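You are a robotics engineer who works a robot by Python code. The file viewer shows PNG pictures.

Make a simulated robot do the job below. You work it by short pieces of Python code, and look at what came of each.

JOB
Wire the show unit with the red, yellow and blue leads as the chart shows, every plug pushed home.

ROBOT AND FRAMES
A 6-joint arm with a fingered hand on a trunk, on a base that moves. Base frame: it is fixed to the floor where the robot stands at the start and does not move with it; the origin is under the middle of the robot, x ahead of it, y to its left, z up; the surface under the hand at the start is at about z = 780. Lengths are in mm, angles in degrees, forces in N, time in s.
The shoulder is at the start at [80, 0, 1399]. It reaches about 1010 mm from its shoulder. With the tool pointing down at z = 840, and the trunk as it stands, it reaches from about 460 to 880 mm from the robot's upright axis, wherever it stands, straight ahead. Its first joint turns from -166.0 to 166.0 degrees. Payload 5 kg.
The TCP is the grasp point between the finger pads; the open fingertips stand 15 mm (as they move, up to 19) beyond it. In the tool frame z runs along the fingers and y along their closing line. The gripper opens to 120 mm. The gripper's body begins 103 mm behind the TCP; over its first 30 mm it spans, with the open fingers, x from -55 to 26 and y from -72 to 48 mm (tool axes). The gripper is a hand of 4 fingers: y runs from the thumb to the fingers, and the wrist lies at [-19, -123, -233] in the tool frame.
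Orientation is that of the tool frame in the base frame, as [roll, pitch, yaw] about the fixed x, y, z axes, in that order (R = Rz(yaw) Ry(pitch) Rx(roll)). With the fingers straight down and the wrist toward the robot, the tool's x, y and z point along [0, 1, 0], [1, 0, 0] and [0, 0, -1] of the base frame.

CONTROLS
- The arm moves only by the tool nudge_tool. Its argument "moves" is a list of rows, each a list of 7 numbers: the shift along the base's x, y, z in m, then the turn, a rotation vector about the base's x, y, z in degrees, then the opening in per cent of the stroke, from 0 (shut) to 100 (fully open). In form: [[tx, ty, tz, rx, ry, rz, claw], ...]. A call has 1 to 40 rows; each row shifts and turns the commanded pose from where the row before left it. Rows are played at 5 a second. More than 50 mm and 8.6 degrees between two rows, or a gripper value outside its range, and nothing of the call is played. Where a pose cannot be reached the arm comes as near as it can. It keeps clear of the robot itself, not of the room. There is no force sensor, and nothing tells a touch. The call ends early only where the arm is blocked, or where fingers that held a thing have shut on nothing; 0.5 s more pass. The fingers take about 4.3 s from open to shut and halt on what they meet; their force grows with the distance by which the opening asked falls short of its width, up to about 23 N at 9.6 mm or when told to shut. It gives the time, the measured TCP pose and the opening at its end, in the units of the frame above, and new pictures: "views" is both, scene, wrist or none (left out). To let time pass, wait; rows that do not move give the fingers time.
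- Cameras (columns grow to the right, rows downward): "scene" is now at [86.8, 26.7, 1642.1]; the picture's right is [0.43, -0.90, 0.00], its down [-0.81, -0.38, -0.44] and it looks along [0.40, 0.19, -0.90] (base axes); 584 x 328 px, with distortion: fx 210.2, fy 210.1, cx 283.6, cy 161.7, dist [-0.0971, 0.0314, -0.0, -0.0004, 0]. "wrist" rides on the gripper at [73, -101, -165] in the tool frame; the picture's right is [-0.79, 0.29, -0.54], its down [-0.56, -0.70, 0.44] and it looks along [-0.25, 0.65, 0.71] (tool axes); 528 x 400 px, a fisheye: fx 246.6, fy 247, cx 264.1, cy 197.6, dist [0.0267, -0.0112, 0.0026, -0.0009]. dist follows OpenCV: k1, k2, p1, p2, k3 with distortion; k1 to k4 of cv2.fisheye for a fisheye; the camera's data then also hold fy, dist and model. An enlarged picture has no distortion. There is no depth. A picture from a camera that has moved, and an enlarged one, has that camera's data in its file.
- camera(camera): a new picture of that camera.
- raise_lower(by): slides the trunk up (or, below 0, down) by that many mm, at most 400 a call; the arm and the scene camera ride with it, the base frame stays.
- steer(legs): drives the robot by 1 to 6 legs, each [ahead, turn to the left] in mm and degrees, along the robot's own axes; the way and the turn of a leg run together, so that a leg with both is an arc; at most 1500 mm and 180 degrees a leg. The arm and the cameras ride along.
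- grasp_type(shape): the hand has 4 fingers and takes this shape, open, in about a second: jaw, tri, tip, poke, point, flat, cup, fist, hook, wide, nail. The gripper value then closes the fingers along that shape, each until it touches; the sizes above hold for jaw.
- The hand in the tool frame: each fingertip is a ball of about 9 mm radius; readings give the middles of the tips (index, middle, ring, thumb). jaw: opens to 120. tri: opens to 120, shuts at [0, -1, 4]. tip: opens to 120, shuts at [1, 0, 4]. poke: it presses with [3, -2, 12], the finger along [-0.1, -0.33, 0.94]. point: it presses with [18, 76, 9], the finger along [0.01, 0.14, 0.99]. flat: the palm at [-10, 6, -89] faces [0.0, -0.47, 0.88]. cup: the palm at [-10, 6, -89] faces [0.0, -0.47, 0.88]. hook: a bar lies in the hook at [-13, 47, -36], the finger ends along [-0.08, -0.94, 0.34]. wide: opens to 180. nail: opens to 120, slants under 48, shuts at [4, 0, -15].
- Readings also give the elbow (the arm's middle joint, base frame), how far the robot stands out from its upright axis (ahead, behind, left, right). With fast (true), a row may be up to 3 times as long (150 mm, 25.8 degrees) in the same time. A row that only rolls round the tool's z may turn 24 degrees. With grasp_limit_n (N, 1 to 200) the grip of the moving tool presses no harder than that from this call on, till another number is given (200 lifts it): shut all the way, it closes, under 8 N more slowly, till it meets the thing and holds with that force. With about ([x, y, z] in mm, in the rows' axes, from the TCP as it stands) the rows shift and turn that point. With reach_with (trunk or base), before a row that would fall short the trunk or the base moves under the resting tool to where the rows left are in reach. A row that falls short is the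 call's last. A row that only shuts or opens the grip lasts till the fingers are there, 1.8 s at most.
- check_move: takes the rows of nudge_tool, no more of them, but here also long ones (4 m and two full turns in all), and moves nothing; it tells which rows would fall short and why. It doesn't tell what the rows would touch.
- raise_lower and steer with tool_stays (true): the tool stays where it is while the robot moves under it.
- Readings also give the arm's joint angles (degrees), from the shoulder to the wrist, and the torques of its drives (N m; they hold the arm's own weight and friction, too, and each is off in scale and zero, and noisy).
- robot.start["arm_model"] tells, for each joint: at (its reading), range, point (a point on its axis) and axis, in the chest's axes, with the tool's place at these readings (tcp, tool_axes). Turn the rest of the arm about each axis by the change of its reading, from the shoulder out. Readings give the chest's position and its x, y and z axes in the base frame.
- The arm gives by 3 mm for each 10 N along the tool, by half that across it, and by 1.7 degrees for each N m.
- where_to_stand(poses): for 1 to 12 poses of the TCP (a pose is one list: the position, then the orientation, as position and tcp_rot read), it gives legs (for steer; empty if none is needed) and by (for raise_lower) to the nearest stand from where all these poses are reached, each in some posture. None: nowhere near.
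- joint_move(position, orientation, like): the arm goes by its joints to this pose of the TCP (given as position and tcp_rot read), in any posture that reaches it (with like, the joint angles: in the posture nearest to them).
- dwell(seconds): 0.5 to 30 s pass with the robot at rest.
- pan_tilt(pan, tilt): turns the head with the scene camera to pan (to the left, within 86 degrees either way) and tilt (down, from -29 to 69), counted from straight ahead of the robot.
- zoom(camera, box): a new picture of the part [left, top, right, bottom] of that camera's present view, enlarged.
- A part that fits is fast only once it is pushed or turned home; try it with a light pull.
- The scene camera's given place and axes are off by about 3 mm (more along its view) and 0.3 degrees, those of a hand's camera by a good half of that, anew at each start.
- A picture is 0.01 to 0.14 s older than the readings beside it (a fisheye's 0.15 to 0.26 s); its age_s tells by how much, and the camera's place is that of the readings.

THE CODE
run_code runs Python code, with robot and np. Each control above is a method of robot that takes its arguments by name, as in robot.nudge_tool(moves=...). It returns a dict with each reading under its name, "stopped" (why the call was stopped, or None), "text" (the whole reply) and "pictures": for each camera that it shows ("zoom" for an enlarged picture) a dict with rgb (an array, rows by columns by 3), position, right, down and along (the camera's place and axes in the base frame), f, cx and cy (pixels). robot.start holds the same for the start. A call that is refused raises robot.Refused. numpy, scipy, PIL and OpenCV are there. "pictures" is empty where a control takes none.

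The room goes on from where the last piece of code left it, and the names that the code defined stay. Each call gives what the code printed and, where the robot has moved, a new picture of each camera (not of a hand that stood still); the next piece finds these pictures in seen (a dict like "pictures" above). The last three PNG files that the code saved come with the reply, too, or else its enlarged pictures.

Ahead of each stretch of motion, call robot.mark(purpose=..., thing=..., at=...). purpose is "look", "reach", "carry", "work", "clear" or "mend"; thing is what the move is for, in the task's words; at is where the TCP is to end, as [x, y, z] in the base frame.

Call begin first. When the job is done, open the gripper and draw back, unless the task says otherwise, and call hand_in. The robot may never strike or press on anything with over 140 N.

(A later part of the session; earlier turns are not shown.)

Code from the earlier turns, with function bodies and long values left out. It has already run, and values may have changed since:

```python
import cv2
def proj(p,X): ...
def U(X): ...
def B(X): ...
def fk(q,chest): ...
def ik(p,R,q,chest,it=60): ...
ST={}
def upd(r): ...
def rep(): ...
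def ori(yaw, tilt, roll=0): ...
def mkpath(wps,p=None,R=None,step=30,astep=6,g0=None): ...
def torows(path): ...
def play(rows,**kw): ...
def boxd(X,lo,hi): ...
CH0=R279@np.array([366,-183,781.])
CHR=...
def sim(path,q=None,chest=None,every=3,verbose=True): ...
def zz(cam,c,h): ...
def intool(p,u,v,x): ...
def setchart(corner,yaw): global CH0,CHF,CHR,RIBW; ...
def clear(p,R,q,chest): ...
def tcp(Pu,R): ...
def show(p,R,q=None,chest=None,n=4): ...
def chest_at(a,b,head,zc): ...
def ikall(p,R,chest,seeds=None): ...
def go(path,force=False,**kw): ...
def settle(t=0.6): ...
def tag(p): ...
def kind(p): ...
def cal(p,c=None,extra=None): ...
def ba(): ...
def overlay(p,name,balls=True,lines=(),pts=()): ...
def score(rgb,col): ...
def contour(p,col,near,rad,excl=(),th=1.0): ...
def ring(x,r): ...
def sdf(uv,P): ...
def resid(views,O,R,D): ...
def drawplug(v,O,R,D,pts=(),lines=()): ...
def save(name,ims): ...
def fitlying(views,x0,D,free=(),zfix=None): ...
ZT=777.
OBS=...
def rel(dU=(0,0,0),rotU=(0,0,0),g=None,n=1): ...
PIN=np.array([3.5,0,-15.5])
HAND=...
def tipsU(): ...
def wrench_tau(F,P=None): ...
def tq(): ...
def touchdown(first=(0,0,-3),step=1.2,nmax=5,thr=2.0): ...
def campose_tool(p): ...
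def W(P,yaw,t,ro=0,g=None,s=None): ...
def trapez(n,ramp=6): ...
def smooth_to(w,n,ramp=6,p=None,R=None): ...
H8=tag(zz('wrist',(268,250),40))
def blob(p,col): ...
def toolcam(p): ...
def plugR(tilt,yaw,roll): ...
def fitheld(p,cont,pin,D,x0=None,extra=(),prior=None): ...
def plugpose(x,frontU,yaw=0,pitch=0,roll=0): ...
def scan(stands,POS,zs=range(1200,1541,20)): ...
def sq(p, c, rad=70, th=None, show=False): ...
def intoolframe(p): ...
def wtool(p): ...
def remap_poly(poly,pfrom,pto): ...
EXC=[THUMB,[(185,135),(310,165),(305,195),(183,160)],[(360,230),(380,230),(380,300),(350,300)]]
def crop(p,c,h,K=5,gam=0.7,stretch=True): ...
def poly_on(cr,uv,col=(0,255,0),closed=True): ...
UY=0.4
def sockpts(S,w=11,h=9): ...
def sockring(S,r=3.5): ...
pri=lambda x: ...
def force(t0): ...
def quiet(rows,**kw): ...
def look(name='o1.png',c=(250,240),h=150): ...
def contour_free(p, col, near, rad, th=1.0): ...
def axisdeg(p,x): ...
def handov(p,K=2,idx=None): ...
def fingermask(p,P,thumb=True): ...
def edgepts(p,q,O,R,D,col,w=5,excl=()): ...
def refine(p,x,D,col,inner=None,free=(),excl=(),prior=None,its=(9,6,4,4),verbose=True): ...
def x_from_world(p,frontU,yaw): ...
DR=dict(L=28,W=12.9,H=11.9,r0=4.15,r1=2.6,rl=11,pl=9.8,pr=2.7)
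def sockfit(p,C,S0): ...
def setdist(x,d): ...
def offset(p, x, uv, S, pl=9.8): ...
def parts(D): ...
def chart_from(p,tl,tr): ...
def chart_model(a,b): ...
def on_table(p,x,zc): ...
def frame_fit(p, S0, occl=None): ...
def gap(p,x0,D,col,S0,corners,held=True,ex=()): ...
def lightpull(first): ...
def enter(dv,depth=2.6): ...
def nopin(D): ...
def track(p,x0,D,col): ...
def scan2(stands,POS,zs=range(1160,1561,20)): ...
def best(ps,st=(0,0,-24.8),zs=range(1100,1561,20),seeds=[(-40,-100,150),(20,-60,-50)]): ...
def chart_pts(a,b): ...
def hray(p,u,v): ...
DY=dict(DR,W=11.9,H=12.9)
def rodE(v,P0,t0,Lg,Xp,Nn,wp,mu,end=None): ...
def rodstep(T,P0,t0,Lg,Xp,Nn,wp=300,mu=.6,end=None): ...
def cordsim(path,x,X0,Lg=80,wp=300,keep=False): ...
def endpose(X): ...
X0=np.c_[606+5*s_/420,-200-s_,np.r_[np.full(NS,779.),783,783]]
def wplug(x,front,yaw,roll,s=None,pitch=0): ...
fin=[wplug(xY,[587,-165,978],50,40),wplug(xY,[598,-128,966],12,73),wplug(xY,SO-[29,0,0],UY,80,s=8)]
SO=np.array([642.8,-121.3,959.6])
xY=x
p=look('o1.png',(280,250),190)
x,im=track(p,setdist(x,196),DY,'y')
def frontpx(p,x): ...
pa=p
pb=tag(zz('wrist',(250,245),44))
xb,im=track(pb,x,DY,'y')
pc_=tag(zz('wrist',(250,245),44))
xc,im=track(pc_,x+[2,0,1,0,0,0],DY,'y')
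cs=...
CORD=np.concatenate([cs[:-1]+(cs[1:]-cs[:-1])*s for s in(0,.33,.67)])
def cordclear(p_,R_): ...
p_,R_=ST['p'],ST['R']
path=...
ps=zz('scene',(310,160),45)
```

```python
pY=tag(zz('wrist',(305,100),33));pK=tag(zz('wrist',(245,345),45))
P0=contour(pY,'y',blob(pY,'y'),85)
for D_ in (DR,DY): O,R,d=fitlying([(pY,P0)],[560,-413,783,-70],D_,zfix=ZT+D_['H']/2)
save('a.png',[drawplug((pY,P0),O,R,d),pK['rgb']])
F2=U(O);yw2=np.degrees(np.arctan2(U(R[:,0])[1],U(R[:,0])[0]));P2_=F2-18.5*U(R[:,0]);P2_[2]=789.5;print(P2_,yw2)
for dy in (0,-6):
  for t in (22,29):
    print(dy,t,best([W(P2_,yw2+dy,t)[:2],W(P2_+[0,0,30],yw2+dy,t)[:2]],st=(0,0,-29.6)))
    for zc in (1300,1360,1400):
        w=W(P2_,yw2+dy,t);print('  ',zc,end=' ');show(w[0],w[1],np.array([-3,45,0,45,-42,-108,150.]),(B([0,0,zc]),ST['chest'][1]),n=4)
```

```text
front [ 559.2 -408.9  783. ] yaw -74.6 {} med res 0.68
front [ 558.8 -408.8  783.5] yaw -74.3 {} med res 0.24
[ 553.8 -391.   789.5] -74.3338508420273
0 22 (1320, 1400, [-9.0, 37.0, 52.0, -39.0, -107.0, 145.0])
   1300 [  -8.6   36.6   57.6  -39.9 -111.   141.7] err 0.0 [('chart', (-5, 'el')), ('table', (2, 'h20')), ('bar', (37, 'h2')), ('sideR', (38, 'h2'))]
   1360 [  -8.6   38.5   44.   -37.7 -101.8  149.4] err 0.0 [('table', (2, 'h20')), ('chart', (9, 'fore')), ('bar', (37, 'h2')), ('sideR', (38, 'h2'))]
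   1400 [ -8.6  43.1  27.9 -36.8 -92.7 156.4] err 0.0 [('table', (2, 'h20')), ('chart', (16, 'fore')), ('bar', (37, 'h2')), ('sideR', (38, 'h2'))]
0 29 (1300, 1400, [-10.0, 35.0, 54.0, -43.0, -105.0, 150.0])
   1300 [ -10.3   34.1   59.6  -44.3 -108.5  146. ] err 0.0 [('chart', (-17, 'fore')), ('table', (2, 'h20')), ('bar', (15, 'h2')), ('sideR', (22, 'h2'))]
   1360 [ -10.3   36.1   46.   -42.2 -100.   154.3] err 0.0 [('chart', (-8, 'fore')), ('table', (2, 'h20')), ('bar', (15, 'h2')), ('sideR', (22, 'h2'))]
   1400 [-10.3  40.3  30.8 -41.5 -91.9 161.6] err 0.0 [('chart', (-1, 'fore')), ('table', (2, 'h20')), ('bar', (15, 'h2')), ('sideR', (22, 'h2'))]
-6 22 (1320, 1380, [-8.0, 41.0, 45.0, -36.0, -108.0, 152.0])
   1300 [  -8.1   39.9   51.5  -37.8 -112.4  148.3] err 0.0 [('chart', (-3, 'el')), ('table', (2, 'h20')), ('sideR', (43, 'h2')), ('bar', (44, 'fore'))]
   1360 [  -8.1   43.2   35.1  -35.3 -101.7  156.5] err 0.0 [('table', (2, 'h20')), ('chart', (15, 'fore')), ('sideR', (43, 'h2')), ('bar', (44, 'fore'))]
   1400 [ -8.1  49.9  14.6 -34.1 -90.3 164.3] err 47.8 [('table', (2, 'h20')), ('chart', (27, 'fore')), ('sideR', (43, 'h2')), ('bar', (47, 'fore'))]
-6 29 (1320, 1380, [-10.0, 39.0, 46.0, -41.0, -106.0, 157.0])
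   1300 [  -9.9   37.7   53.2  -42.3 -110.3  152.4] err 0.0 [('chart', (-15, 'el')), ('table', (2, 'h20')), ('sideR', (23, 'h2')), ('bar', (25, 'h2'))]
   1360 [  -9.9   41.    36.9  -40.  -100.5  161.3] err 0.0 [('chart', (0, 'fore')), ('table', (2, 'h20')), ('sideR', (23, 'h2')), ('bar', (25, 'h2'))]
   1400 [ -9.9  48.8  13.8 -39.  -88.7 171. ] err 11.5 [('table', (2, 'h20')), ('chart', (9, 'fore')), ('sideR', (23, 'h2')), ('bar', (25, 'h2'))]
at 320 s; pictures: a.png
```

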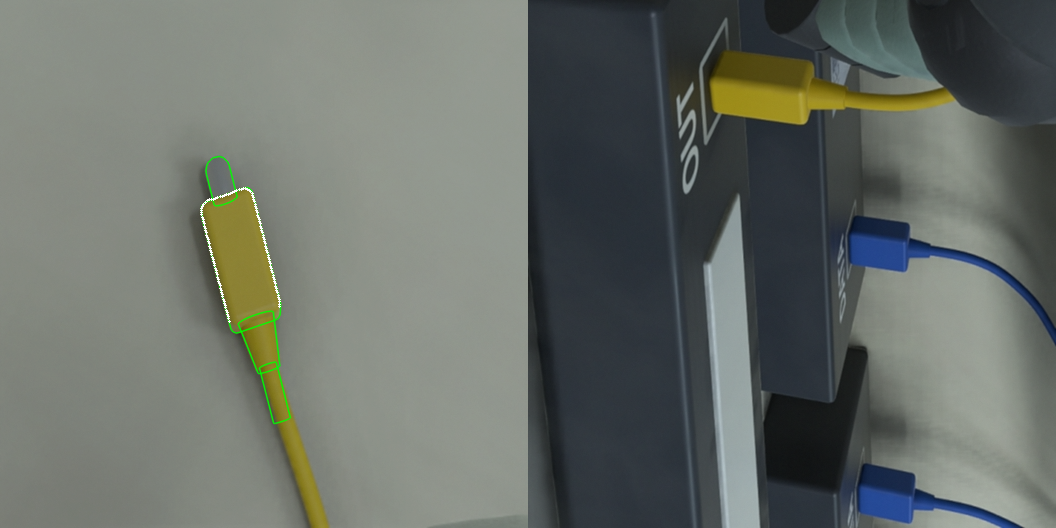

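```python
dz=88
wh=W(P2_+[0,-22,28+dz],-76,22,g=20)
path=mkpath([W([560,-380,960],-50,24,22),wh],step=32,astep=7)
q1=sim(path,every=2);print([cordclear(a,b) for a,b,_ in path[::3]])
for d_ in (22,44,66,88):
    c=clear(wh[0]-[0,0,d_],wh[1],q1,(ST['chest'][0]-[0,0,d_],ST['chest'][1]));print(d_,sorted(c.items(),key=lambda a:a[1][0])[:4])
ch=(ST['chest'][0]-[0,0,dz],ST['chest'][1])
for t in (20,22,24):
    w=W(P2_,-76,t);show(w[0],w[1],q1,ch,n=5);print(cordclear(w[0],w[1]))
print(robot.check_move(moves=torows(path))['text'])
```

```text
0 [ 585.  -250.2  987.6] [   2.8   13.   106.9   13.8 -100.7  102.9] err 0.0 dq 6 [('hdr', (85, 'h15')), ('bar', (90, 'h15'))]
2 [ 578.8 -293.   973.6] [   0.8   14.6  104.7    1.1 -100.9  107.6] err 0.0 dq 6 [('bar', (112, 'h15')), ('hdr', (119, 'h15'))]
4 [ 572.6 -335.8  959.6] [  -1.2   16.9   99.7  -11.4 -100.3  112.8] err 0.0 dq 6 [('chart', (129, 'fore')), ('hdr', (133, 'h2'))]
6 [ 566.5 -378.6  945.6] [ -2.8  20.2  91.4 -23.3 -99.2 119.1] err 0.0 dq 6 [('hdr', (104, 'h2')), ('chart', (106, 'fore'))]
8 [ 561.6 -393.4  923.3] [  -5.3   25.8   77.9  -31.5 -102.2  129. ] err 0.0 dq 7 [('hdr', (66, 'h2')), ('chart', (77, 'fore'))]
10 [ 556.8 -408.1  901. ] [  -6.5   34.1   57.9  -36.7 -103.5  140.9] err 0.0 dq 11 [('hdr', (55, 'h2')), ('chart', (61, 'fore'))]
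11 [ 554.4 -415.4  889.8] [  -6.7   40.7   42.4  -37.9 -102.2  148.8] err 0.0 dq 15 [('sideR', (59, 'h2')), ('hdr', (60, 'fore'))]
[(127, 16), (163, 24), (163, 20), (137, 20)]
22 [('chart', (50, 'fore')), ('sideR', (59, 'h2')), ('hdr', (60, 'fore')), ('bar', (89, 'h2'))]
44 [('chart', (41, 'fore')), ('sideR', (59, 'h2')), ('hdr', (61, 'fore')), ('table', (74, 'h20'))]
66 [('chart', (35, 'fore')), ('table', (52, 'h20')), ('sideR', (59, 'h2')), ('hdr', (65, 'fore'))]
88 [('table', (30, 'h20')), ('chart', (30, 'fore')), ('sideR', (59, 'h2')), ('bar', (63, 'fore'))]
[ -8.1  41.5  36.6 -35.4 -99.8 152. ] err 0.0 [('table', (2, 'h20')), ('chart', (18, 'fore')), ('sideR', (44, 'h2')), ('bar', (47, 'h2')), ('plugOUT', (73, 'fore'))]
(1, 16)
[ -8.6  40.6  37.7 -36.7 -99.5 153.3] err 0.0 [('table', (2, 'h20')), ('chart', (14, 'fore')), ('sideR', (39, 'h2')), ('bar', (40, 'h2')), ('plugOUT', (67, 'fore'))]
(1, 16)
[ -9.1  39.8  38.5 -38.  -99.2 154.6] err 0.0 [('table', (2, 'h20')), ('chart', (9, 'fore')), ('bar', (33, 'h2')), ('sideR', (33, 'h2')), ('plugOUT', (61, 'fore'))]
(1, 16)
every row is in reach
fingertips at the last pose, as now bent (base frame): [[658.0, -158.0, 906.0], [661.0, -119.0, 938.0], [648.0, -97.0, 940.0], [692.0, -129.0, 908.0]]
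at 320 s; pictures: scene, wrist
```

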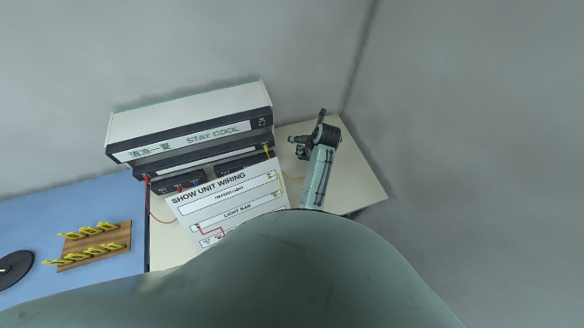

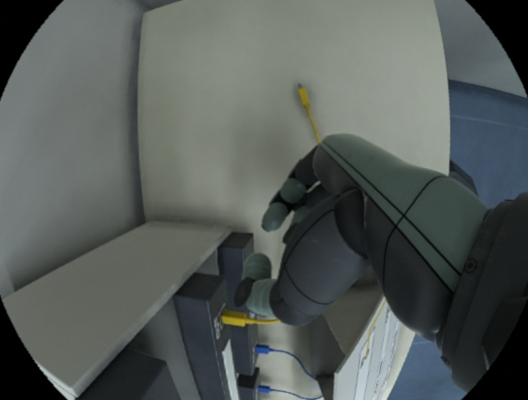

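```python
robot.mark(purpose='reach',thing='yellow lead, second plug',at=[float(v) for v in W(P2_,-76,22)[0]])
go(path)
assert np.linalg.norm(ST['p']-wh[0])<8 and abs(ST['chest'][0][2]-1461)<6
upd(robot.raise_lower(by=-88));rep()
p=look('o1.png',(264,264),264)
ps=zz('scene',(290,145),32);save('b.png',[cv2.resize(ps['rgb'],None,fx=2,fy=2,interpolation=cv2.INTER_CUBIC)])
```

```text
t 322.6 stop None | U [ 552.6 -414.3  892.2] open 25.6 q [  -6.6   40.2    0.    43.6  -38.1 -102.8  148. ] 
 tips [[3.4, 22.0, -15.5], [-11.0, -3.9, -54.9], [-33.6, -8.5, -66.2], [3.4, -21.7, -16.9]] 
 torq [0.04, 24.98, 0.07, 8.12, -1.32, -0.45, 0.09] chest [  -0.    -1.2 1461.2] [-3.3, -1.9, -4.8]
t 324.3 stop None | U [ 552.9 -415.1  803.2] open 25.6 q [  -6.5   40.3    0.    43.6  -38.1 -102.8  147.9] 
 tips [[3.4, 22.0, -15.5], [-11.0, -3.9, -54.9], [-33.6, -8.5, -66.2], [3.4, -21.7, -16.9]] 
 torq [-0.31, 25.64, 0.08, 8.65, -1.37, -0.48, 0.13] chest [   0.9   -1.9 1372.2] [-3.3, -1.9, -4.8]
at 324 s; pictures: scene, wrist, o1.png, b.png
```

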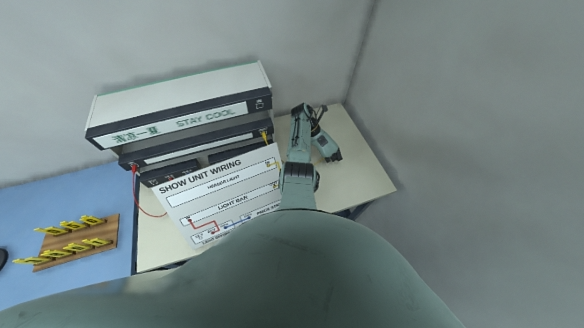

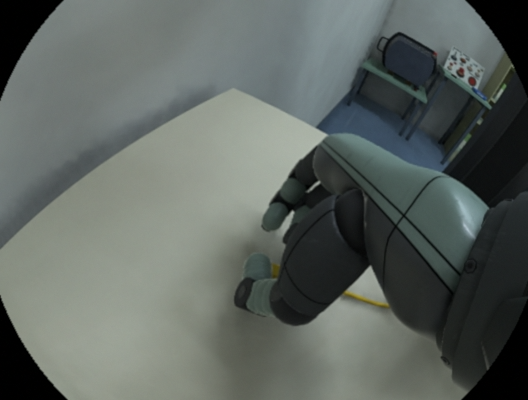

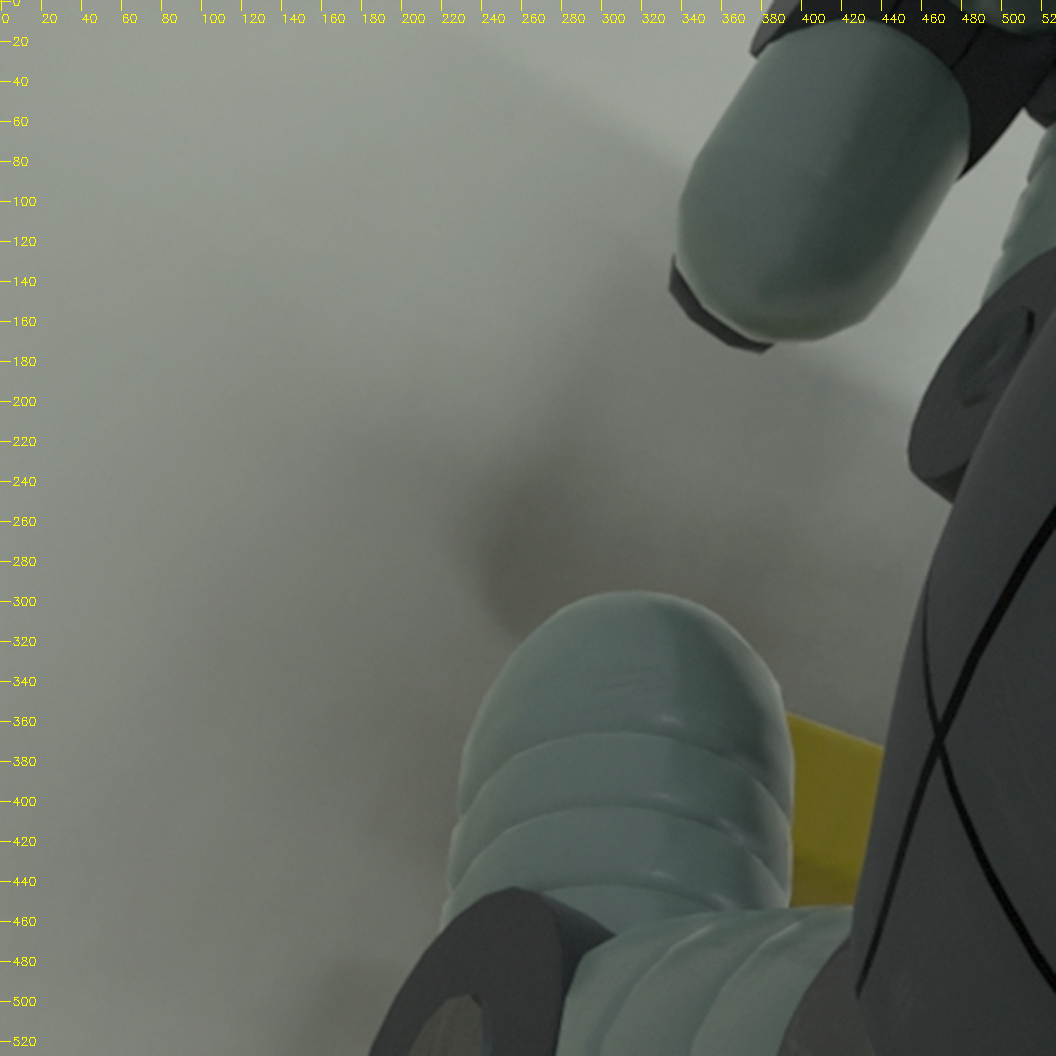

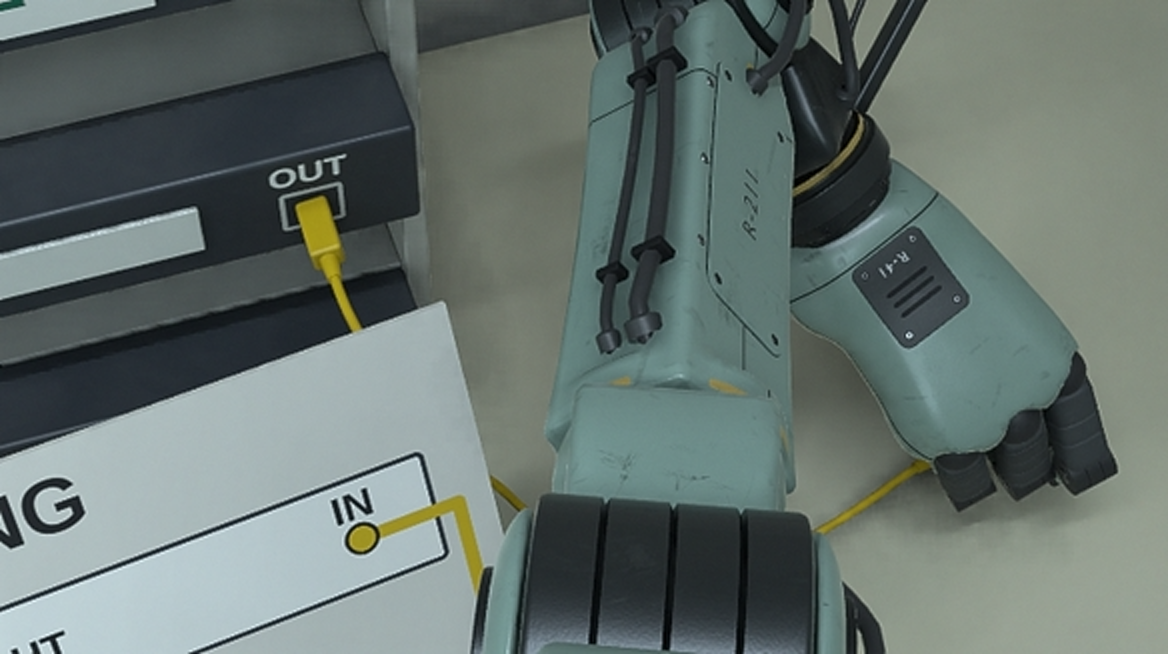

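```python
path=mkpath([W(P2_+[0,0,14],-75.5,24)],step=7);sim(path,every=2);go(path);settle(0.5)
p=tag(zz('wrist',(250,245),44))
x0=x_from_world(p,F2,yw2)
x,im=track(p,x0,DY,'y');save('a.png',[im]);f_,ax_,yw_=on_table(p,x,783.5)
Pc,Rc=wtool(p);print('pinch by cam',U(Pc+Rc@PIN),'by tcp',U(ST['p']+ST['R']@PIN),tipsU())
ps=zz('scene',(290,145),32);save('b.png',[ps['rgb']])
```

```text
0 [ 553.3 -409.8  799.4] [  -7.3   39.5   44.3  -38.1 -102.9  148.8] err 0.0 dq 1 [('chart', (25, 'fore')), ('table', (28, 'h20'))]
2 [ 554.1 -399.3  791.7] [  -8.5   38.5   44.4  -38.5 -102.4  150.7] err 0.0 dq 1 [('chart', (14, 'fore')), ('table', (20, 'h20'))]
3 [ 554.6 -394.   787.9] [  -9.1   38.    44.4  -38.6 -102.1  151.7] err 0.0 dq 1 [('chart', (8, 'fore')), ('table', (16, 'h20'))]
t 326.2 stop None | U [ 554.7 -393.7  788.2] open 25.6 q [  -9.    38.5    0.    43.6  -38.6 -101.9  152.1] 
 tips [[3.4, 22.0, -15.5], [-11.0, -3.9, -54.9], [-33.6, -8.5, -66.2], [3.4, -21.7, -16.9]] 
 torq [-0.47, 25.07, 0.02, 8.38, -1.46, -0.52, 0.1] chest [   1.2   -2.1 1372.2] [-3.3, -1.9, -4.8]
t 326.7 stop None | U [ 554.9 -393.8  788.3] open 25.6 q [  -9.    38.5    0.    43.6  -38.6 -101.9  152.1] 
 tips [[3.4, 22.0, -15.5], [-11.0, -3.9, -54.9], [-33.6, -8.5, -66.2], [3.4, -21.7, -16.9]] 
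 torq [-0.41, 24.68, 0.21, 8.45, -1.44, -0.61, 0.07] chest [   1.2   -2.1 1372.2] [-3.3, -1.9, -4.8]
front [10.7  0.2  7.2] ang [24.8  1.1  1.3] dist 209.7 {} med 0.18 n 143 world yaw,pitch [-55.3  -0.7]
front [ 556.3 -406.5  783.3] yaw -74.7
pinch by cam [ 554.5 -392.4  804. ] by tcp [ 554.1 -390.7  803.9] [array([ 532.8, -396.1,  803.8]), array([ 575. , -384.8,  805.1])]
at 327 s; pictures: scene, wrist, a.png, b.png
```

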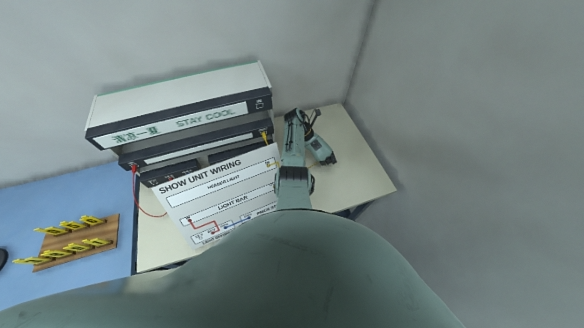

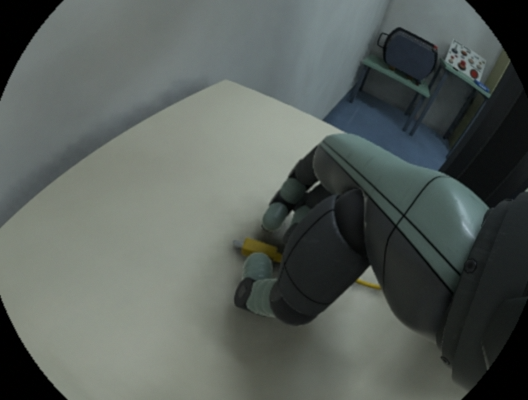

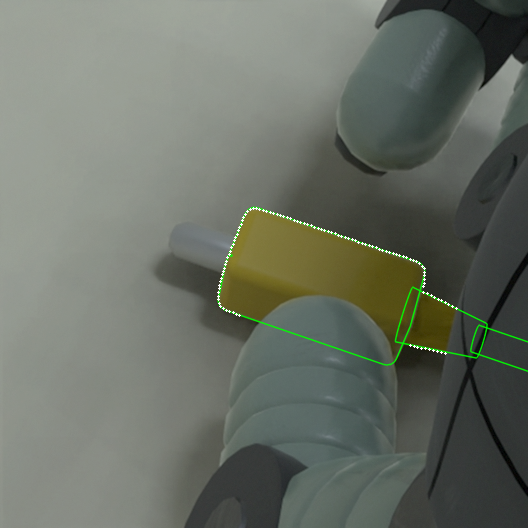

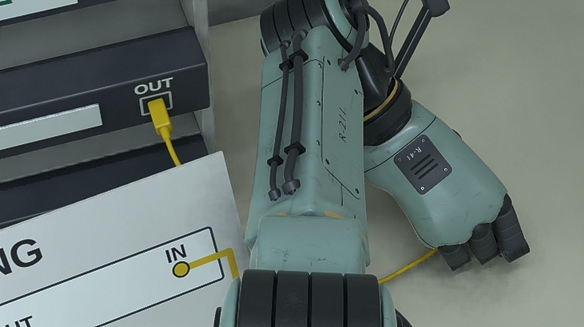

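```python
P2b=f_-18.7*ax_;P2b[2]=792.3
go(mkpath([W(P2b,-75,24)],step=5))
touchdown((0,0,-2),nmax=3)
p2=look('o1.png',(290,230),200)
x0=x_from_world(p2,f_,yw_);x,im=track(p2,x0,DY,'y')
```

```text
t 327.8 stop None | U [ 552.1 -392.2  778.3] open 25.6 q [  -9.2   37.8    0.    42.9  -38.7 -100.3  152.3] 
 tips [[3.4, 22.0, -15.5], [-11.0, -3.9, -54.9], [-33.6, -8.5, -66.2], [3.4, -21.7, -16.9]] 
 torq [-0.09, 23.97, -0.04, 8.77, -1.43, -0.57, 0.04] chest [   1.1   -2.1 1372.2] [-3.3, -1.9, -4.8]
t 328.2 stop None | U [ 552.6 -393.3  776.7] open 25.6 q [ -9.1  38.1   0.   42.1 -38.7 -99.8 152.6] 
 tips [[3.4, 22.0, -15.5], [-11.0, -3.9, -54.9], [-33.6, -8.5, -66.2], [3.4, -21.7, -16.9]] 
 torq [-0.41, 24.03, -0.01, 9.1, -1.43, -0.65, 0.05] chest [   1.3   -2.2 1372.2] [-3.3, -1.9, -4.8]
  F~-0.1 [-0.32, 0.06, 0.33, 0.0, -0.08, 0.01] [array([ 530.6, -395.9,  792.3]), array([ 572.6, -383.9,  793.5])]
t 328.6 stop None | U [ 553.1 -393.5  775.2] open 25.6 q [ -9.2  38.1   0.   41.9 -38.7 -99.7 152.8] 
 tips [[3.4, 22.0, -15.5], [-11.0, -3.9, -54.9], [-33.6, -8.5, -66.2], [3.4, -21.7, -16.9]] 
 torq [-0.74, 23.0, 0.12, 8.39, -1.09, -0.61, 0.0] chest [   1.    -2.  1372.3] [-3.3, -1.9, -4.8]
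  F~1.9 [-0.65, -0.97, -0.38, 0.34, -0.04, -0.04] [array([ 531. , -396.1,  790.8]), array([ 573. , -384.1,  792. ])]
t 329.0 stop None | U [ 552.9 -393.3  775. ] open 25.7 q [ -9.2  38.1   0.   42.  -38.6 -99.7 152.8] 
 tips [[3.4, 22.0, -15.5], [-11.0, -3.9, -54.9], [-33.6, -8.5, -66.2], [3.4, -21.7, -16.9]] 
 torq [-0.39, 21.23, 0.0, 7.12, -0.71, -0.73, -0.1] chest [   0.9   -1.9 1372.3] [-3.3, -1.9, -4.8]
  F~4.0 [-0.3, -2.74, -1.65, 0.72, -0.16, -0.14] [array([ 530.8, -395.9,  790.5]), array([ 572.9, -383.9,  791.8])]
front [18.9 -1.4 -5. ] ang [24.7  0.  -0.5] dist 196.3 {} med 0.20 n 128 world yaw,pitch [-55.3  -0.4]
at 329 s; pictures: scene, wrist, o1.png
```

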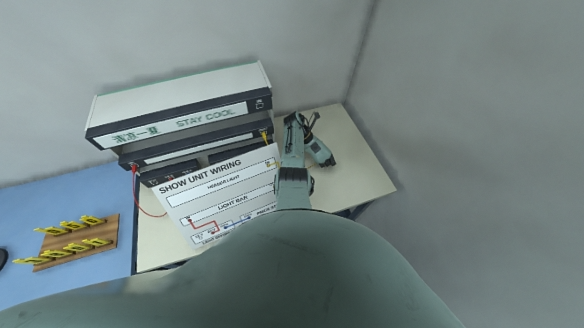

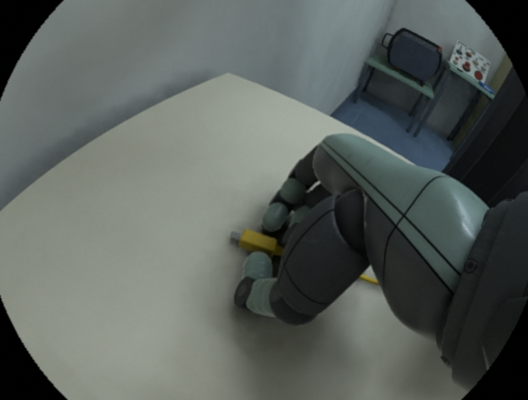

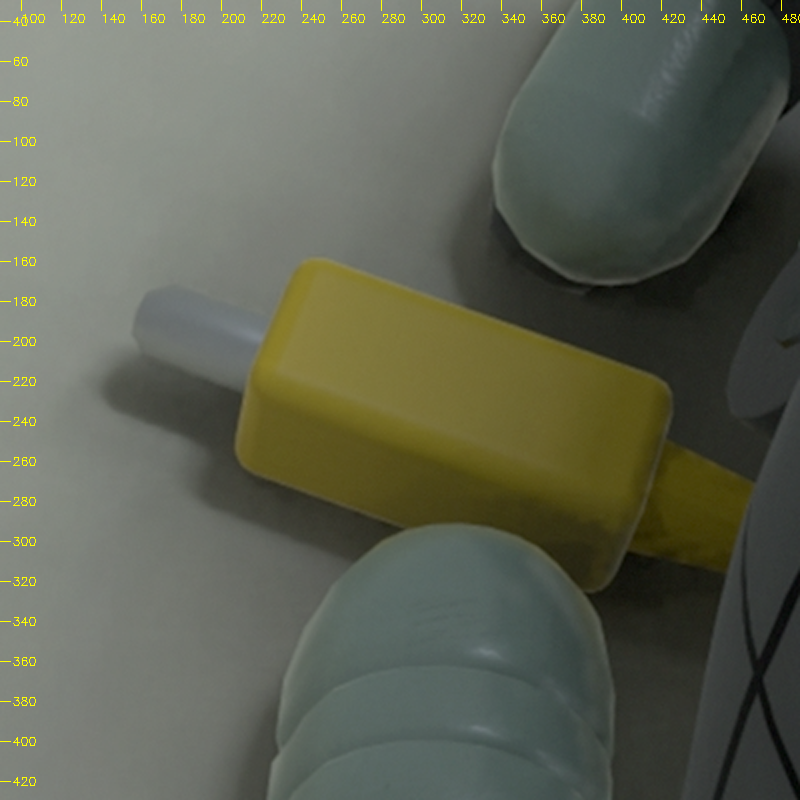

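```python
play(rel(g=0,n=5),grasp_limit_n=5)
SH=np.array([642.7,-120.8,1108.3])
robot.mark(purpose='carry',thing='yellow plug to header light IN',at=[float(v) for v in plugpose(x,SH,0,0,0)[0]])
play(rel((0,0,8))+rel((-2,0,9)))
p3=look('o1.png',(290,230),200)
x,im=track(p3,setdist(x+[0,-1.5,0,0,2,0],196),DY,'y');save('a.png',[im]);xH=x.copy()
```

```text
t 331.3 stop None | U [ 553.4 -392.4  774. ] open 8.1 q [ -9.2  38.    0.   42.  -38.6 -99.7 152.8] 
 tips [[6.1, 10.6, -14.5], [-11.0, -3.6, -67.0], [-32.4, -7.0, -75.2], [3.1, -16.1, -16.8]] 
 torq [-0.2, 22.24, 0.16, 7.39, -1.09, -0.69, -0.01] chest [   1.    -1.9 1372.2] [-3.3, -1.9, -4.8]
t 332.2 stop None | U [ 550.5 -393.1  790.2] open 7.4 q [  -9.1   36.4    0.    47.8  -39.2 -102.9  150. ] 
 tips [[5.0, 10.9, -14.7], [-11.0, -4.1, -63.8], [-33.1, -7.1, -73.6], [2.5, -16.8, -17.7]] 
 torq [-0.76, 24.41, 0.02, 8.65, -1.57, -0.47, 0.11] chest [   1.2   -2.1 1372.2] [-3.3, -1.9, -4.8]
front [19.2 -2.  -4. ] ang [25.1  1.9 -1.9] dist 196.8 {} med 0.14 n 129 world yaw,pitch [-54.8  -1. ]
at 332 s; pictures: scene, wrist, o1.png, a.png
```

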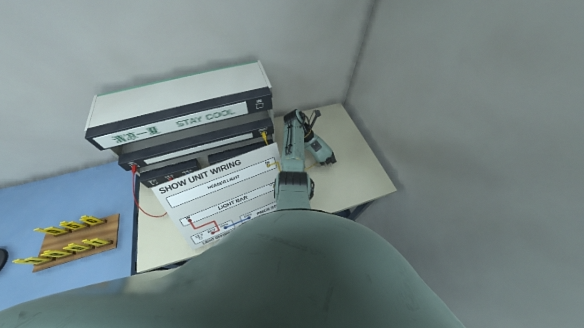

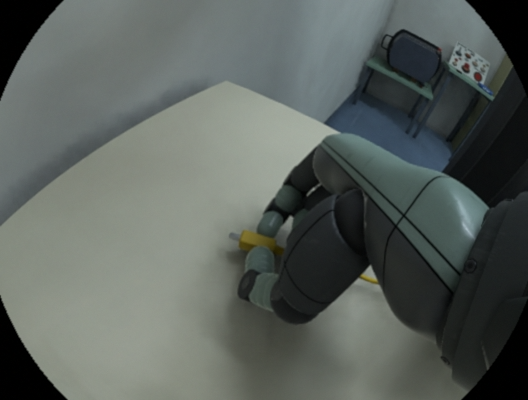

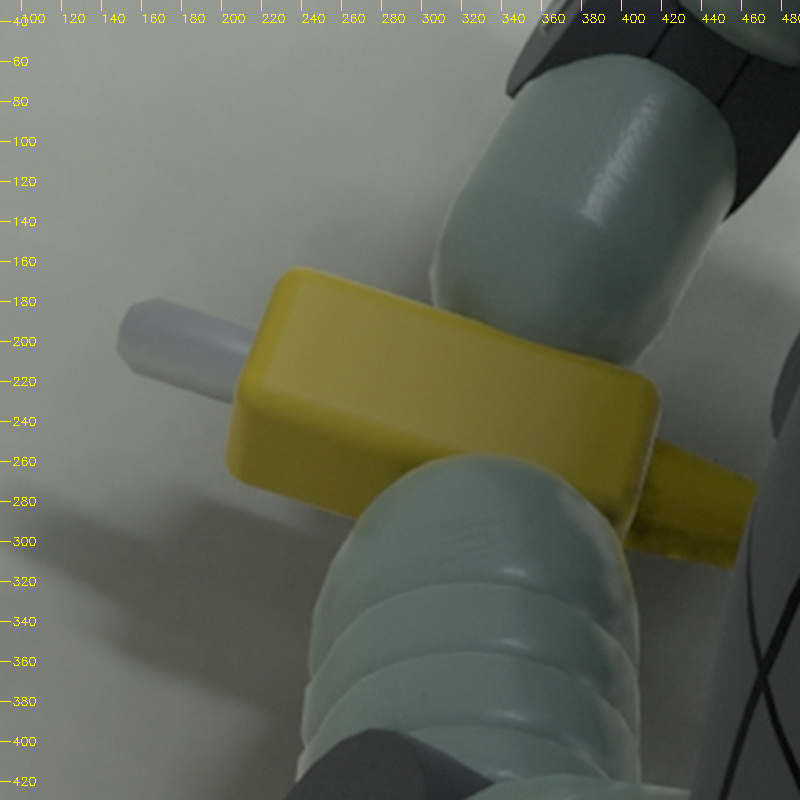

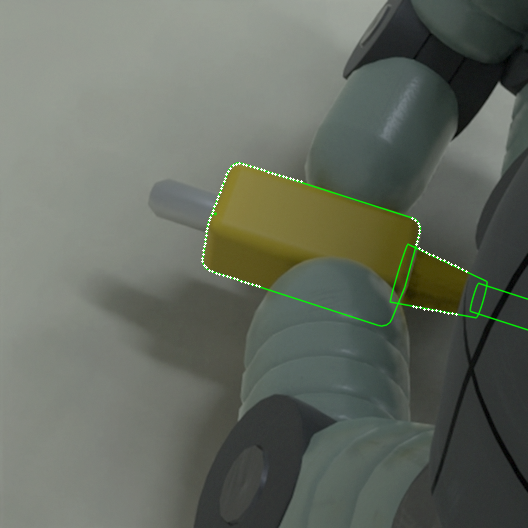

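```python
dz=165;OBS['roof']=((680,-177,1100),(860,446,1175))
for d_ in (20,50,90,130,165):
    c=clear(ST['p']+[0,0,d_],ST['R'],ST['q'],(ST['chest'][0]+[0,0,d_],ST['chest'][1]));print(d_,sorted(c.items(),key=lambda a:a[1][0])[:3])
ch=(ST['chest'][0]+[0,0,dz],ST['chest'][1])
for ro in (0,-10):
    finH=[wplug(xH,[565,-340,1040],-42,0),wplug(xH,[590,-190,1100],-12,ro/2),wplug(xH,SH-[40,4,0],0,ro),wplug(xH,SH-[29,0,0],UY,ro,s=6)]
    path=mkpath(finH,p=ST['p']+[0,0,dz],step=26,astep=6);sim(path,chest=ch,every=2)
    w=wplug(xH,SH+[8,0,0],UY,ro);show(w[0],w[1],np.array([-30,13,0,110,-42,-104,90.]),ch)
T=np.diff(cs[:-1],axis=0);T/=np.linalg.norm(T,axis=1,keepdims=True)
for i,(p_,R_,_) in enumerate([(ST['p']+[0,0,d_],ST['R'],0) for d_ in(0,50,100,150)]+path):
    ax=U(R_@plugR(*xH[3:])[:,0]);F=U(p_+R_@xH[:3])
    X,_,T=rodstep(T,SO-[39,0,0],np.array([-1,0,0.]),80,None,None,end=np.array([F-39*ax,F-28*ax,F]))
    if i%3==0: print(i,X[X[:,0].argmin()].round(),round(float(boxd((np.array([B(v) for v in X])-CH0)@CHR,(0,0,0),(422,311,4)).min())))
```

```text
20 [('chart', (12, 'fore')), ('bar', (33, 'h2')), ('sideR', (33, 'h2'))]
50 [('chart', (19, 'fore')), ('sideR', (33, 'h2')), ('hdr', (35, 'h2'))]
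90 [('hdr', (30, 'h2')), ('roof', (32, 'h2')), ('sideR', (33, 'h2'))]
130 [('hdr', (30, 'h2')), ('roof', (30, 'h2')), ('sideR', (33, 'h2'))]
165 [('roof', (30, 'h2')), ('hdr', (31, 'h2')), ('sideR', (33, 'h2'))]
0 [ 550.8 -382.7  967.4] [ -10.4   32.    57.6  -41.1 -104.6  143.5] err 0.0 dq 10 [('hdr', (17, 'h2')), ('roof', (23, 'h2'))]
2 [ 551.4 -361.9  991.7] [ -12.7   25.4   72.7  -43.8 -105.2  131.7] err 0.0 dq 7 [('hdr', (16, 'h2')), ('roof', (32, 'h2'))]
4 [ 552.  -341.  1016.1] [ -14.7   20.2   84.8  -45.1 -104.2  120.8] err 0.0 dq 6 [('hdr', (45, 'h2')), ('roof', (64, 'h2'))]
6 [ 555.5 -310.2 1036.8] [ -17.6   16.3   94.   -45.2 -103.4  112.4] err 0.0 dq 4 [('hdr', (77, 'h2')), ('roof', (77, 'h0'))]
8 [ 561.7 -269.5 1054. ] [ -21.6   13.6  100.9  -44.9 -103.4  106.3] err 0.0 dq 3 [('hdr', (72, 'h15')), ('roof', (80, 'h0'))]
10 [ 568.  -228.9 1071.1] [ -25.6   11.6  106.7  -44.2 -103.3  100.6] err 0.0 dq 3 [('hdr', (51, 'h15')), ('chart', (75, 'h24'))]
12 [ 574.3 -188.2 1088.3] [ -29.5   10.3  111.6  -43.1 -103.1   95. ] err 0.0 dq 3 [('hdr', (49, 'h15')), ('chart', (66, 'h24'))]
14 [ 582.7 -146.9 1093.8] [ -33.5    9.4  114.   -41.7 -101.8   91.5] err 0.0 dq 2 [('hdr', (48, 'h15')), ('chart', (65, 'h24'))]
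16 [ 592.5 -124.3 1096.6] [ -35.5    9.7  114.   -40.8 -100.9   89.8] err 0.0 dq 1 [('hdr', (41, 'h15')), ('chart', (69, 'h22'))]
17 [ 598.  -122.4 1096.6] [ -35.7   10.4  113.1  -40.8 -100.7   90. ] err 0.0 dq 1 [('hdr', (36, 'h15')), ('chart', (71, 'h22'))]
[-35.1  15.1 106.5 -40.3 -99.   90.9] err 0.0 [('hdr', (-1, 'h15')), ('roof', (38, 'h15')), ('sideR', (44, 'h20')), ('chart', (90, 'h22'))]
0 [ 550.8 -382.7  967.4] [ -10.4   32.    57.6  -41.1 -104.6  143.5] err 0.0 dq 10 [('hdr', (17, 'h2')), ('roof', (23, 'h2'))]
2 [ 551.4 -361.9  991.7] [ -12.7   25.4   72.7  -43.8 -105.2  131.7] err 0.0 dq 7 [('hdr', (16, 'h2')), ('roof', (32, 'h2'))]
4 [ 552.  -341.  1016.1] [ -14.7   20.2   84.8  -45.1 -104.2  120.8] err 0.0 dq 6 [('hdr', (45, 'h2')), ('roof', (64, 'h2'))]
6 [ 555.9 -307.  1038.3] [ -18.2   16.1   94.2  -46.1 -103.3  112. ] err 0.0 dq 4 [('roof', (73, 'h0')), ('hdr', (77, 'h2'))]
8 [ 563.2 -259.9 1058.4] [ -23.6   13.   101.3  -47.3 -102.9  105.2] err 0.0 dq 3 [('hdr', (65, 'h15')), ('roof', (79, 'h0'))]
10 [ 570.5 -212.7 1078.4] [ -29.    10.9  107.2  -48.1 -102.3   98.5] err 0.0 dq 3 [('hdr', (49, 'h15')), ('chart', (69, 'h24'))]
12 [ 578.4 -168.9 1091.3] [ -34.4    9.3  110.5  -49.4 -100.7   93.8] err 0.0 dq 3 [('hdr', (48, 'h15')), ('chart', (63, 'h24'))]
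14 [ 587.  -128.3 1097. ] [-39.7   8.1 111.6 -51.4 -98.   90.7] err 0.0 dq 3 [('hdr', (47, 'h15')), ('chart', (69, 'h24'))]
16 [ 598.  -124.4 1097. ] [-39.9   9.5 109.8 -51.3 -97.6  90.9] err 0.0 dq 1 [('hdr', (36, 'h15')), ('chart', (73, 'h24'))]
[-39.1  14.2 103.2 -50.8 -95.9  91.9] err 0.0 [('hdr', (-1, 'h15')), ('roof', (38, 'h15')), ('sideR', (44, 'h20')), ('chart', (93, 'h24'))]
0 [ 528. -222.  796.] 92
3 [ 515. -235.  855.] 85
6 [ 495. -250.  892.] 75
9 [ 478. -245.  921.] 63
12 [ 463. -210.  932.] 45
15 [ 451. -176.  970.] 16
18 [ 448. -126.  969.] 6
at 332 s; pictures: none, as the robot has not moved
```

```python
play(rel((-3,-1,6)),grasp_limit_n=11)
upd(robot.raise_lower(by=165));rep()
finH=[wplug(xH,[548,-400,1005],-60,0),wplug(xH,[562,-340,1045],-40,0),wplug(xH,[590,-190,1100],-12,0),wplug(xH,SH-[40,4,0],0,-2),wplug(xH,SH-[30,0,0],UY,-2,s=6)]
path=mkpath(finH,step=26,astep=6);sim(path,every=2)
go(path);settle()
p=look('o1.png',(264,264),264)
ps=zz('scene',(262,145),40);save('b.png',[cv2.resize(ps['rgb'],None,fx=2,fy=2,interpolation=cv2.INTER_CUBIC)])
```

```text
t 332.9 stop None | U [ 546.6 -394.2  795.3] open 6.0 q [  -8.9   35.6    0.    50.2  -39.5 -104.1  148.8] 
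 tips [[4.8, 11.1, -14.7], [-10.5, -4.5, -65.4], [-33.0, -6.3, -75.6], [2.7, -15.9, -17.7]] 
 torq [-0.72, 24.4, 0.14, 8.74, -1.55, -0.43, 0.12] chest [   1.1   -2.2 1372.2] [-3.3, -1.9, -4.8]
t 335.3 stop None | U [ 547.5 -393.6  959.7] open 6.1 q [  -8.9   35.8    0.    49.9  -39.5 -103.9  148.9] 
 tips [[4.8, 11.1, -14.7], [-11.0, -4.2, -67.0], [-33.0, -6.3, -75.6], [2.7, -15.9, -17.7]] 
 torq [-0.43, 23.33, 0.21, 9.08, -1.54, -0.61, 0.03] chest [   0.9   -1.2 1537.3] [-3.3, -1.9, -4.8]
0 [ 544.6 -391.5  970.9] [  -9.4   31.9   58.3  -41.4 -104.8  143. ] err 0.0 dq 8 [('hdr', (27, 'h2')), ('roof', (32, 'h2'))]
2 [ 538.9 -387.1  993.3] [  -9.9   25.8   72.   -44.1 -104.5  131.8] err 0.0 dq 6 [('hdr', (35, 'h2')), ('roof', (48, 'h2'))]
4 [ 543.9 -359.1 1013.3] [ -12.6   20.9   83.1  -45.1 -103.9  122.1] err 0.0 dq 5 [('hdr', (46, 'h2')), ('roof', (64, 'h2'))]
6 [ 549.  -331.  1033.3] [ -15.1   17.    92.5  -45.  -102.7  113. ] err 0.0 dq 5 [('hdr', (74, 'h2')), ('roof', (91, 'h0'))]
8 [ 557.4 -283.4 1051.6] [ -19.9   13.9  100.1  -44.8 -102.9  106.6] err 0.0 dq 4 [('roof', (81, 'h0')), ('hdr', (82, 'h0'))]
10 [ 565.9 -235.8 1069.9] [ -24.7   11.7  106.4  -44.1 -103.   100.7] err 0.0 dq 3 [('hdr', (54, 'h15')), ('chart', (78, 'h15'))]
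12 [ 574.3 -188.2 1088.3] [ -29.4   10.4  111.6  -43.1 -103.    95. ] err 0.0 dq 3 [('hdr', (49, 'h15')), ('chart', (66, 'h24'))]
14 [ 582.7 -147.2 1093.8] [ -34.     9.3  113.5  -43.1 -101.3   91.5] err 0.0 dq 2 [('hdr', (48, 'h15')), ('chart', (65, 'h24'))]
16 [ 592.  -124.7 1096.6] [ -36.3    9.5  113.5  -42.9 -100.2   89.9] err 0.0 dq 1 [('hdr', (42, 'h15')), ('chart', (69, 'h22'))]
17 [ 597.  -122.8 1096.6] [ -36.4   10.1  112.6  -42.9 -100.    90. ] err 0.0 dq 1 [('hdr', (37, 'h15')), ('chart', (71, 'h22'))]
t 339.4 stop None | U [ 596.2 -121.4 1098.9] open 5.6 q [ -36.5   10.4    0.   112.7  -43.  -100.5   90. ] 
 tips [[4.8, 11.1, -14.7], [-11.3, -2.2, -66.8], [-32.7, -6.6, -77.2], [4.0, -15.7, -16.6]] 
 torq [-0.09, 14.65, -0.06, 9.69, -1.25, 1.06, 0.06] chest [   0.7   -0.9 1537.4] [-3.3, -1.9, -4.8]
t 340.0 stop None | U [ 596.  -121.6 1098.8] open 5.6 q [ -36.4   10.3    0.   112.7  -43.  -100.5   90. ] 
 tips [[4.8, 11.1, -14.7], [-11.3, -2.2, -66.8], [-32.7, -6.6, -77.2], [4.0, -15.7, -16.6]] 
 torq [-0.45, 14.94, 0.11, 9.23, -1.33, 0.96, 0.07] chest [   0.7   -1.  1537.4] [-3.3, -1.9, -4.8]
at 340 s; pictures: scene, wrist, o1.png, b.png
```

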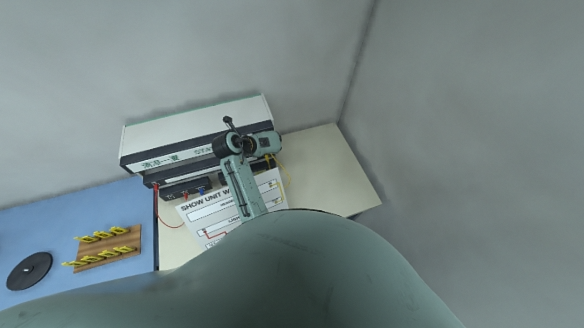

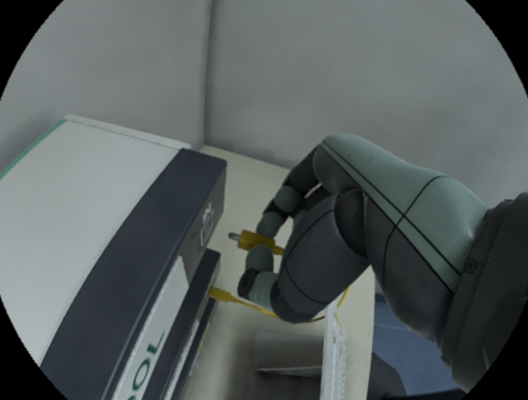

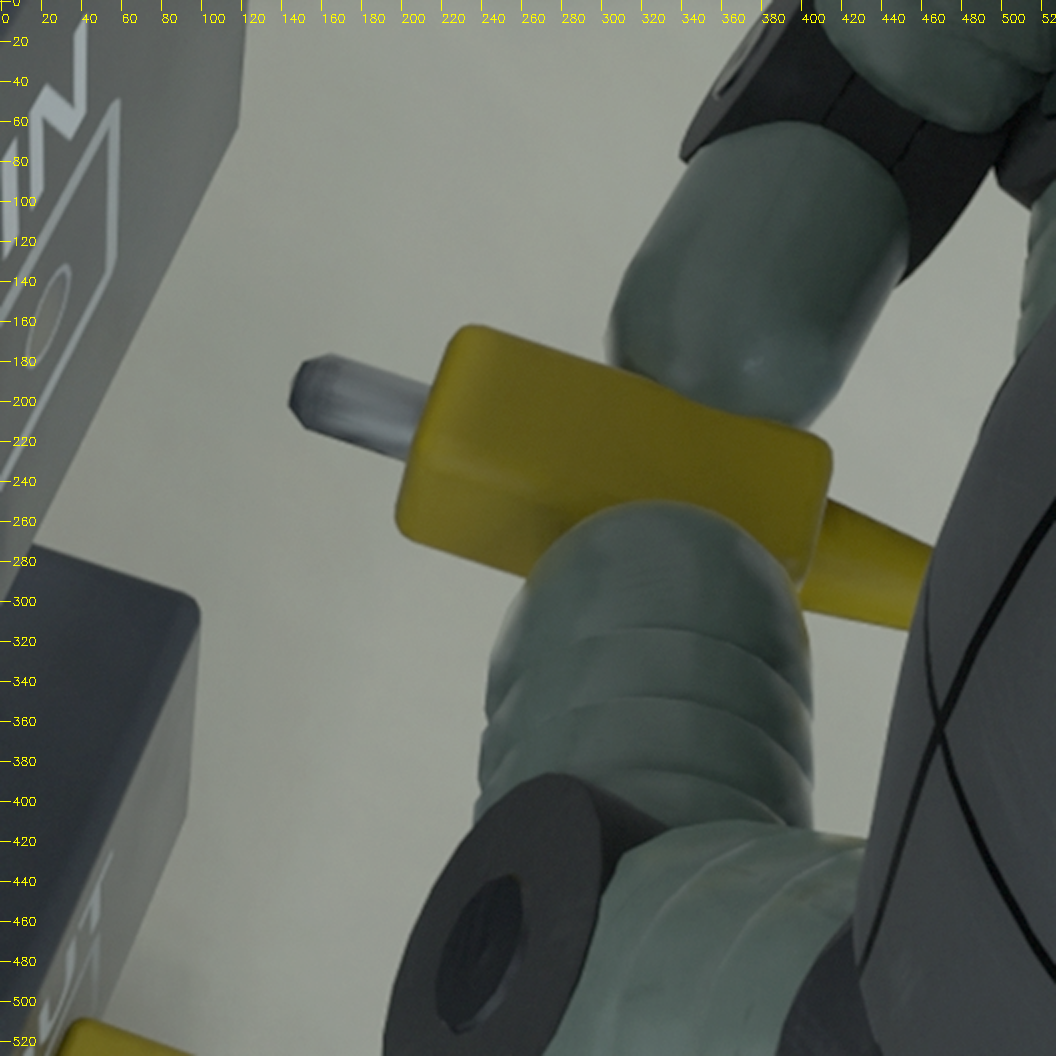

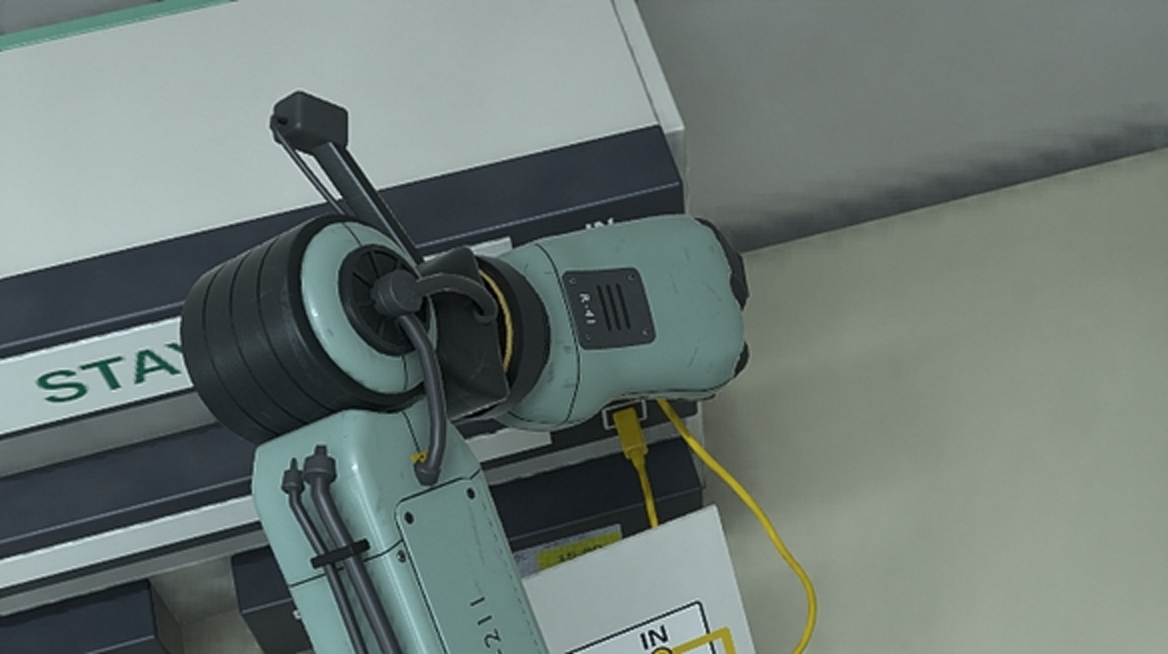

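```python
x,im=track(p,xH,DY,'y')
xf,im2=refine(p,x,nopin(DY),'y',None,excl=[remap_poly(EXC[1],H8,p)],its=(4,3))
pH=tag(zz('wrist',(218,232),33))
c0=proj(cal(pH),B(SH))[0];print(c0)
cw=crop(pH,c0,170,3);poly_on(cw,proj(cal(pH),sockpts(SH)),(255,0,255));save('a.png',[cw[0]])
try:
    uv,C=sq(pH,c0,150,th=None);print(uv,C,sockfit(pH,C,SH))
except Exception as e: print(e)
```

```text
front [20.2 -2.8 -5. ] ang [22.9  2.7 -0.5] dist 195.8 {} med 0.24 n 127 world yaw,pitch [1.  2.1]
front [20.3 -3.  -5.3] ang [22.9  2.8 -0.6] dist 195.5 {} med 0.19 n 97 world yaw,pitch [1.  2.1]
[191.1 215.8]
[193.1 226.3] [[234.5  99.7]
 [232.8 196.7]
 [151.  355.4]
 [147.1 260.7]] (array([ 641.8, -119.3, 1108.8]), np.float64(0.5613098386832576))
at 340 s; pictures: a.png
```

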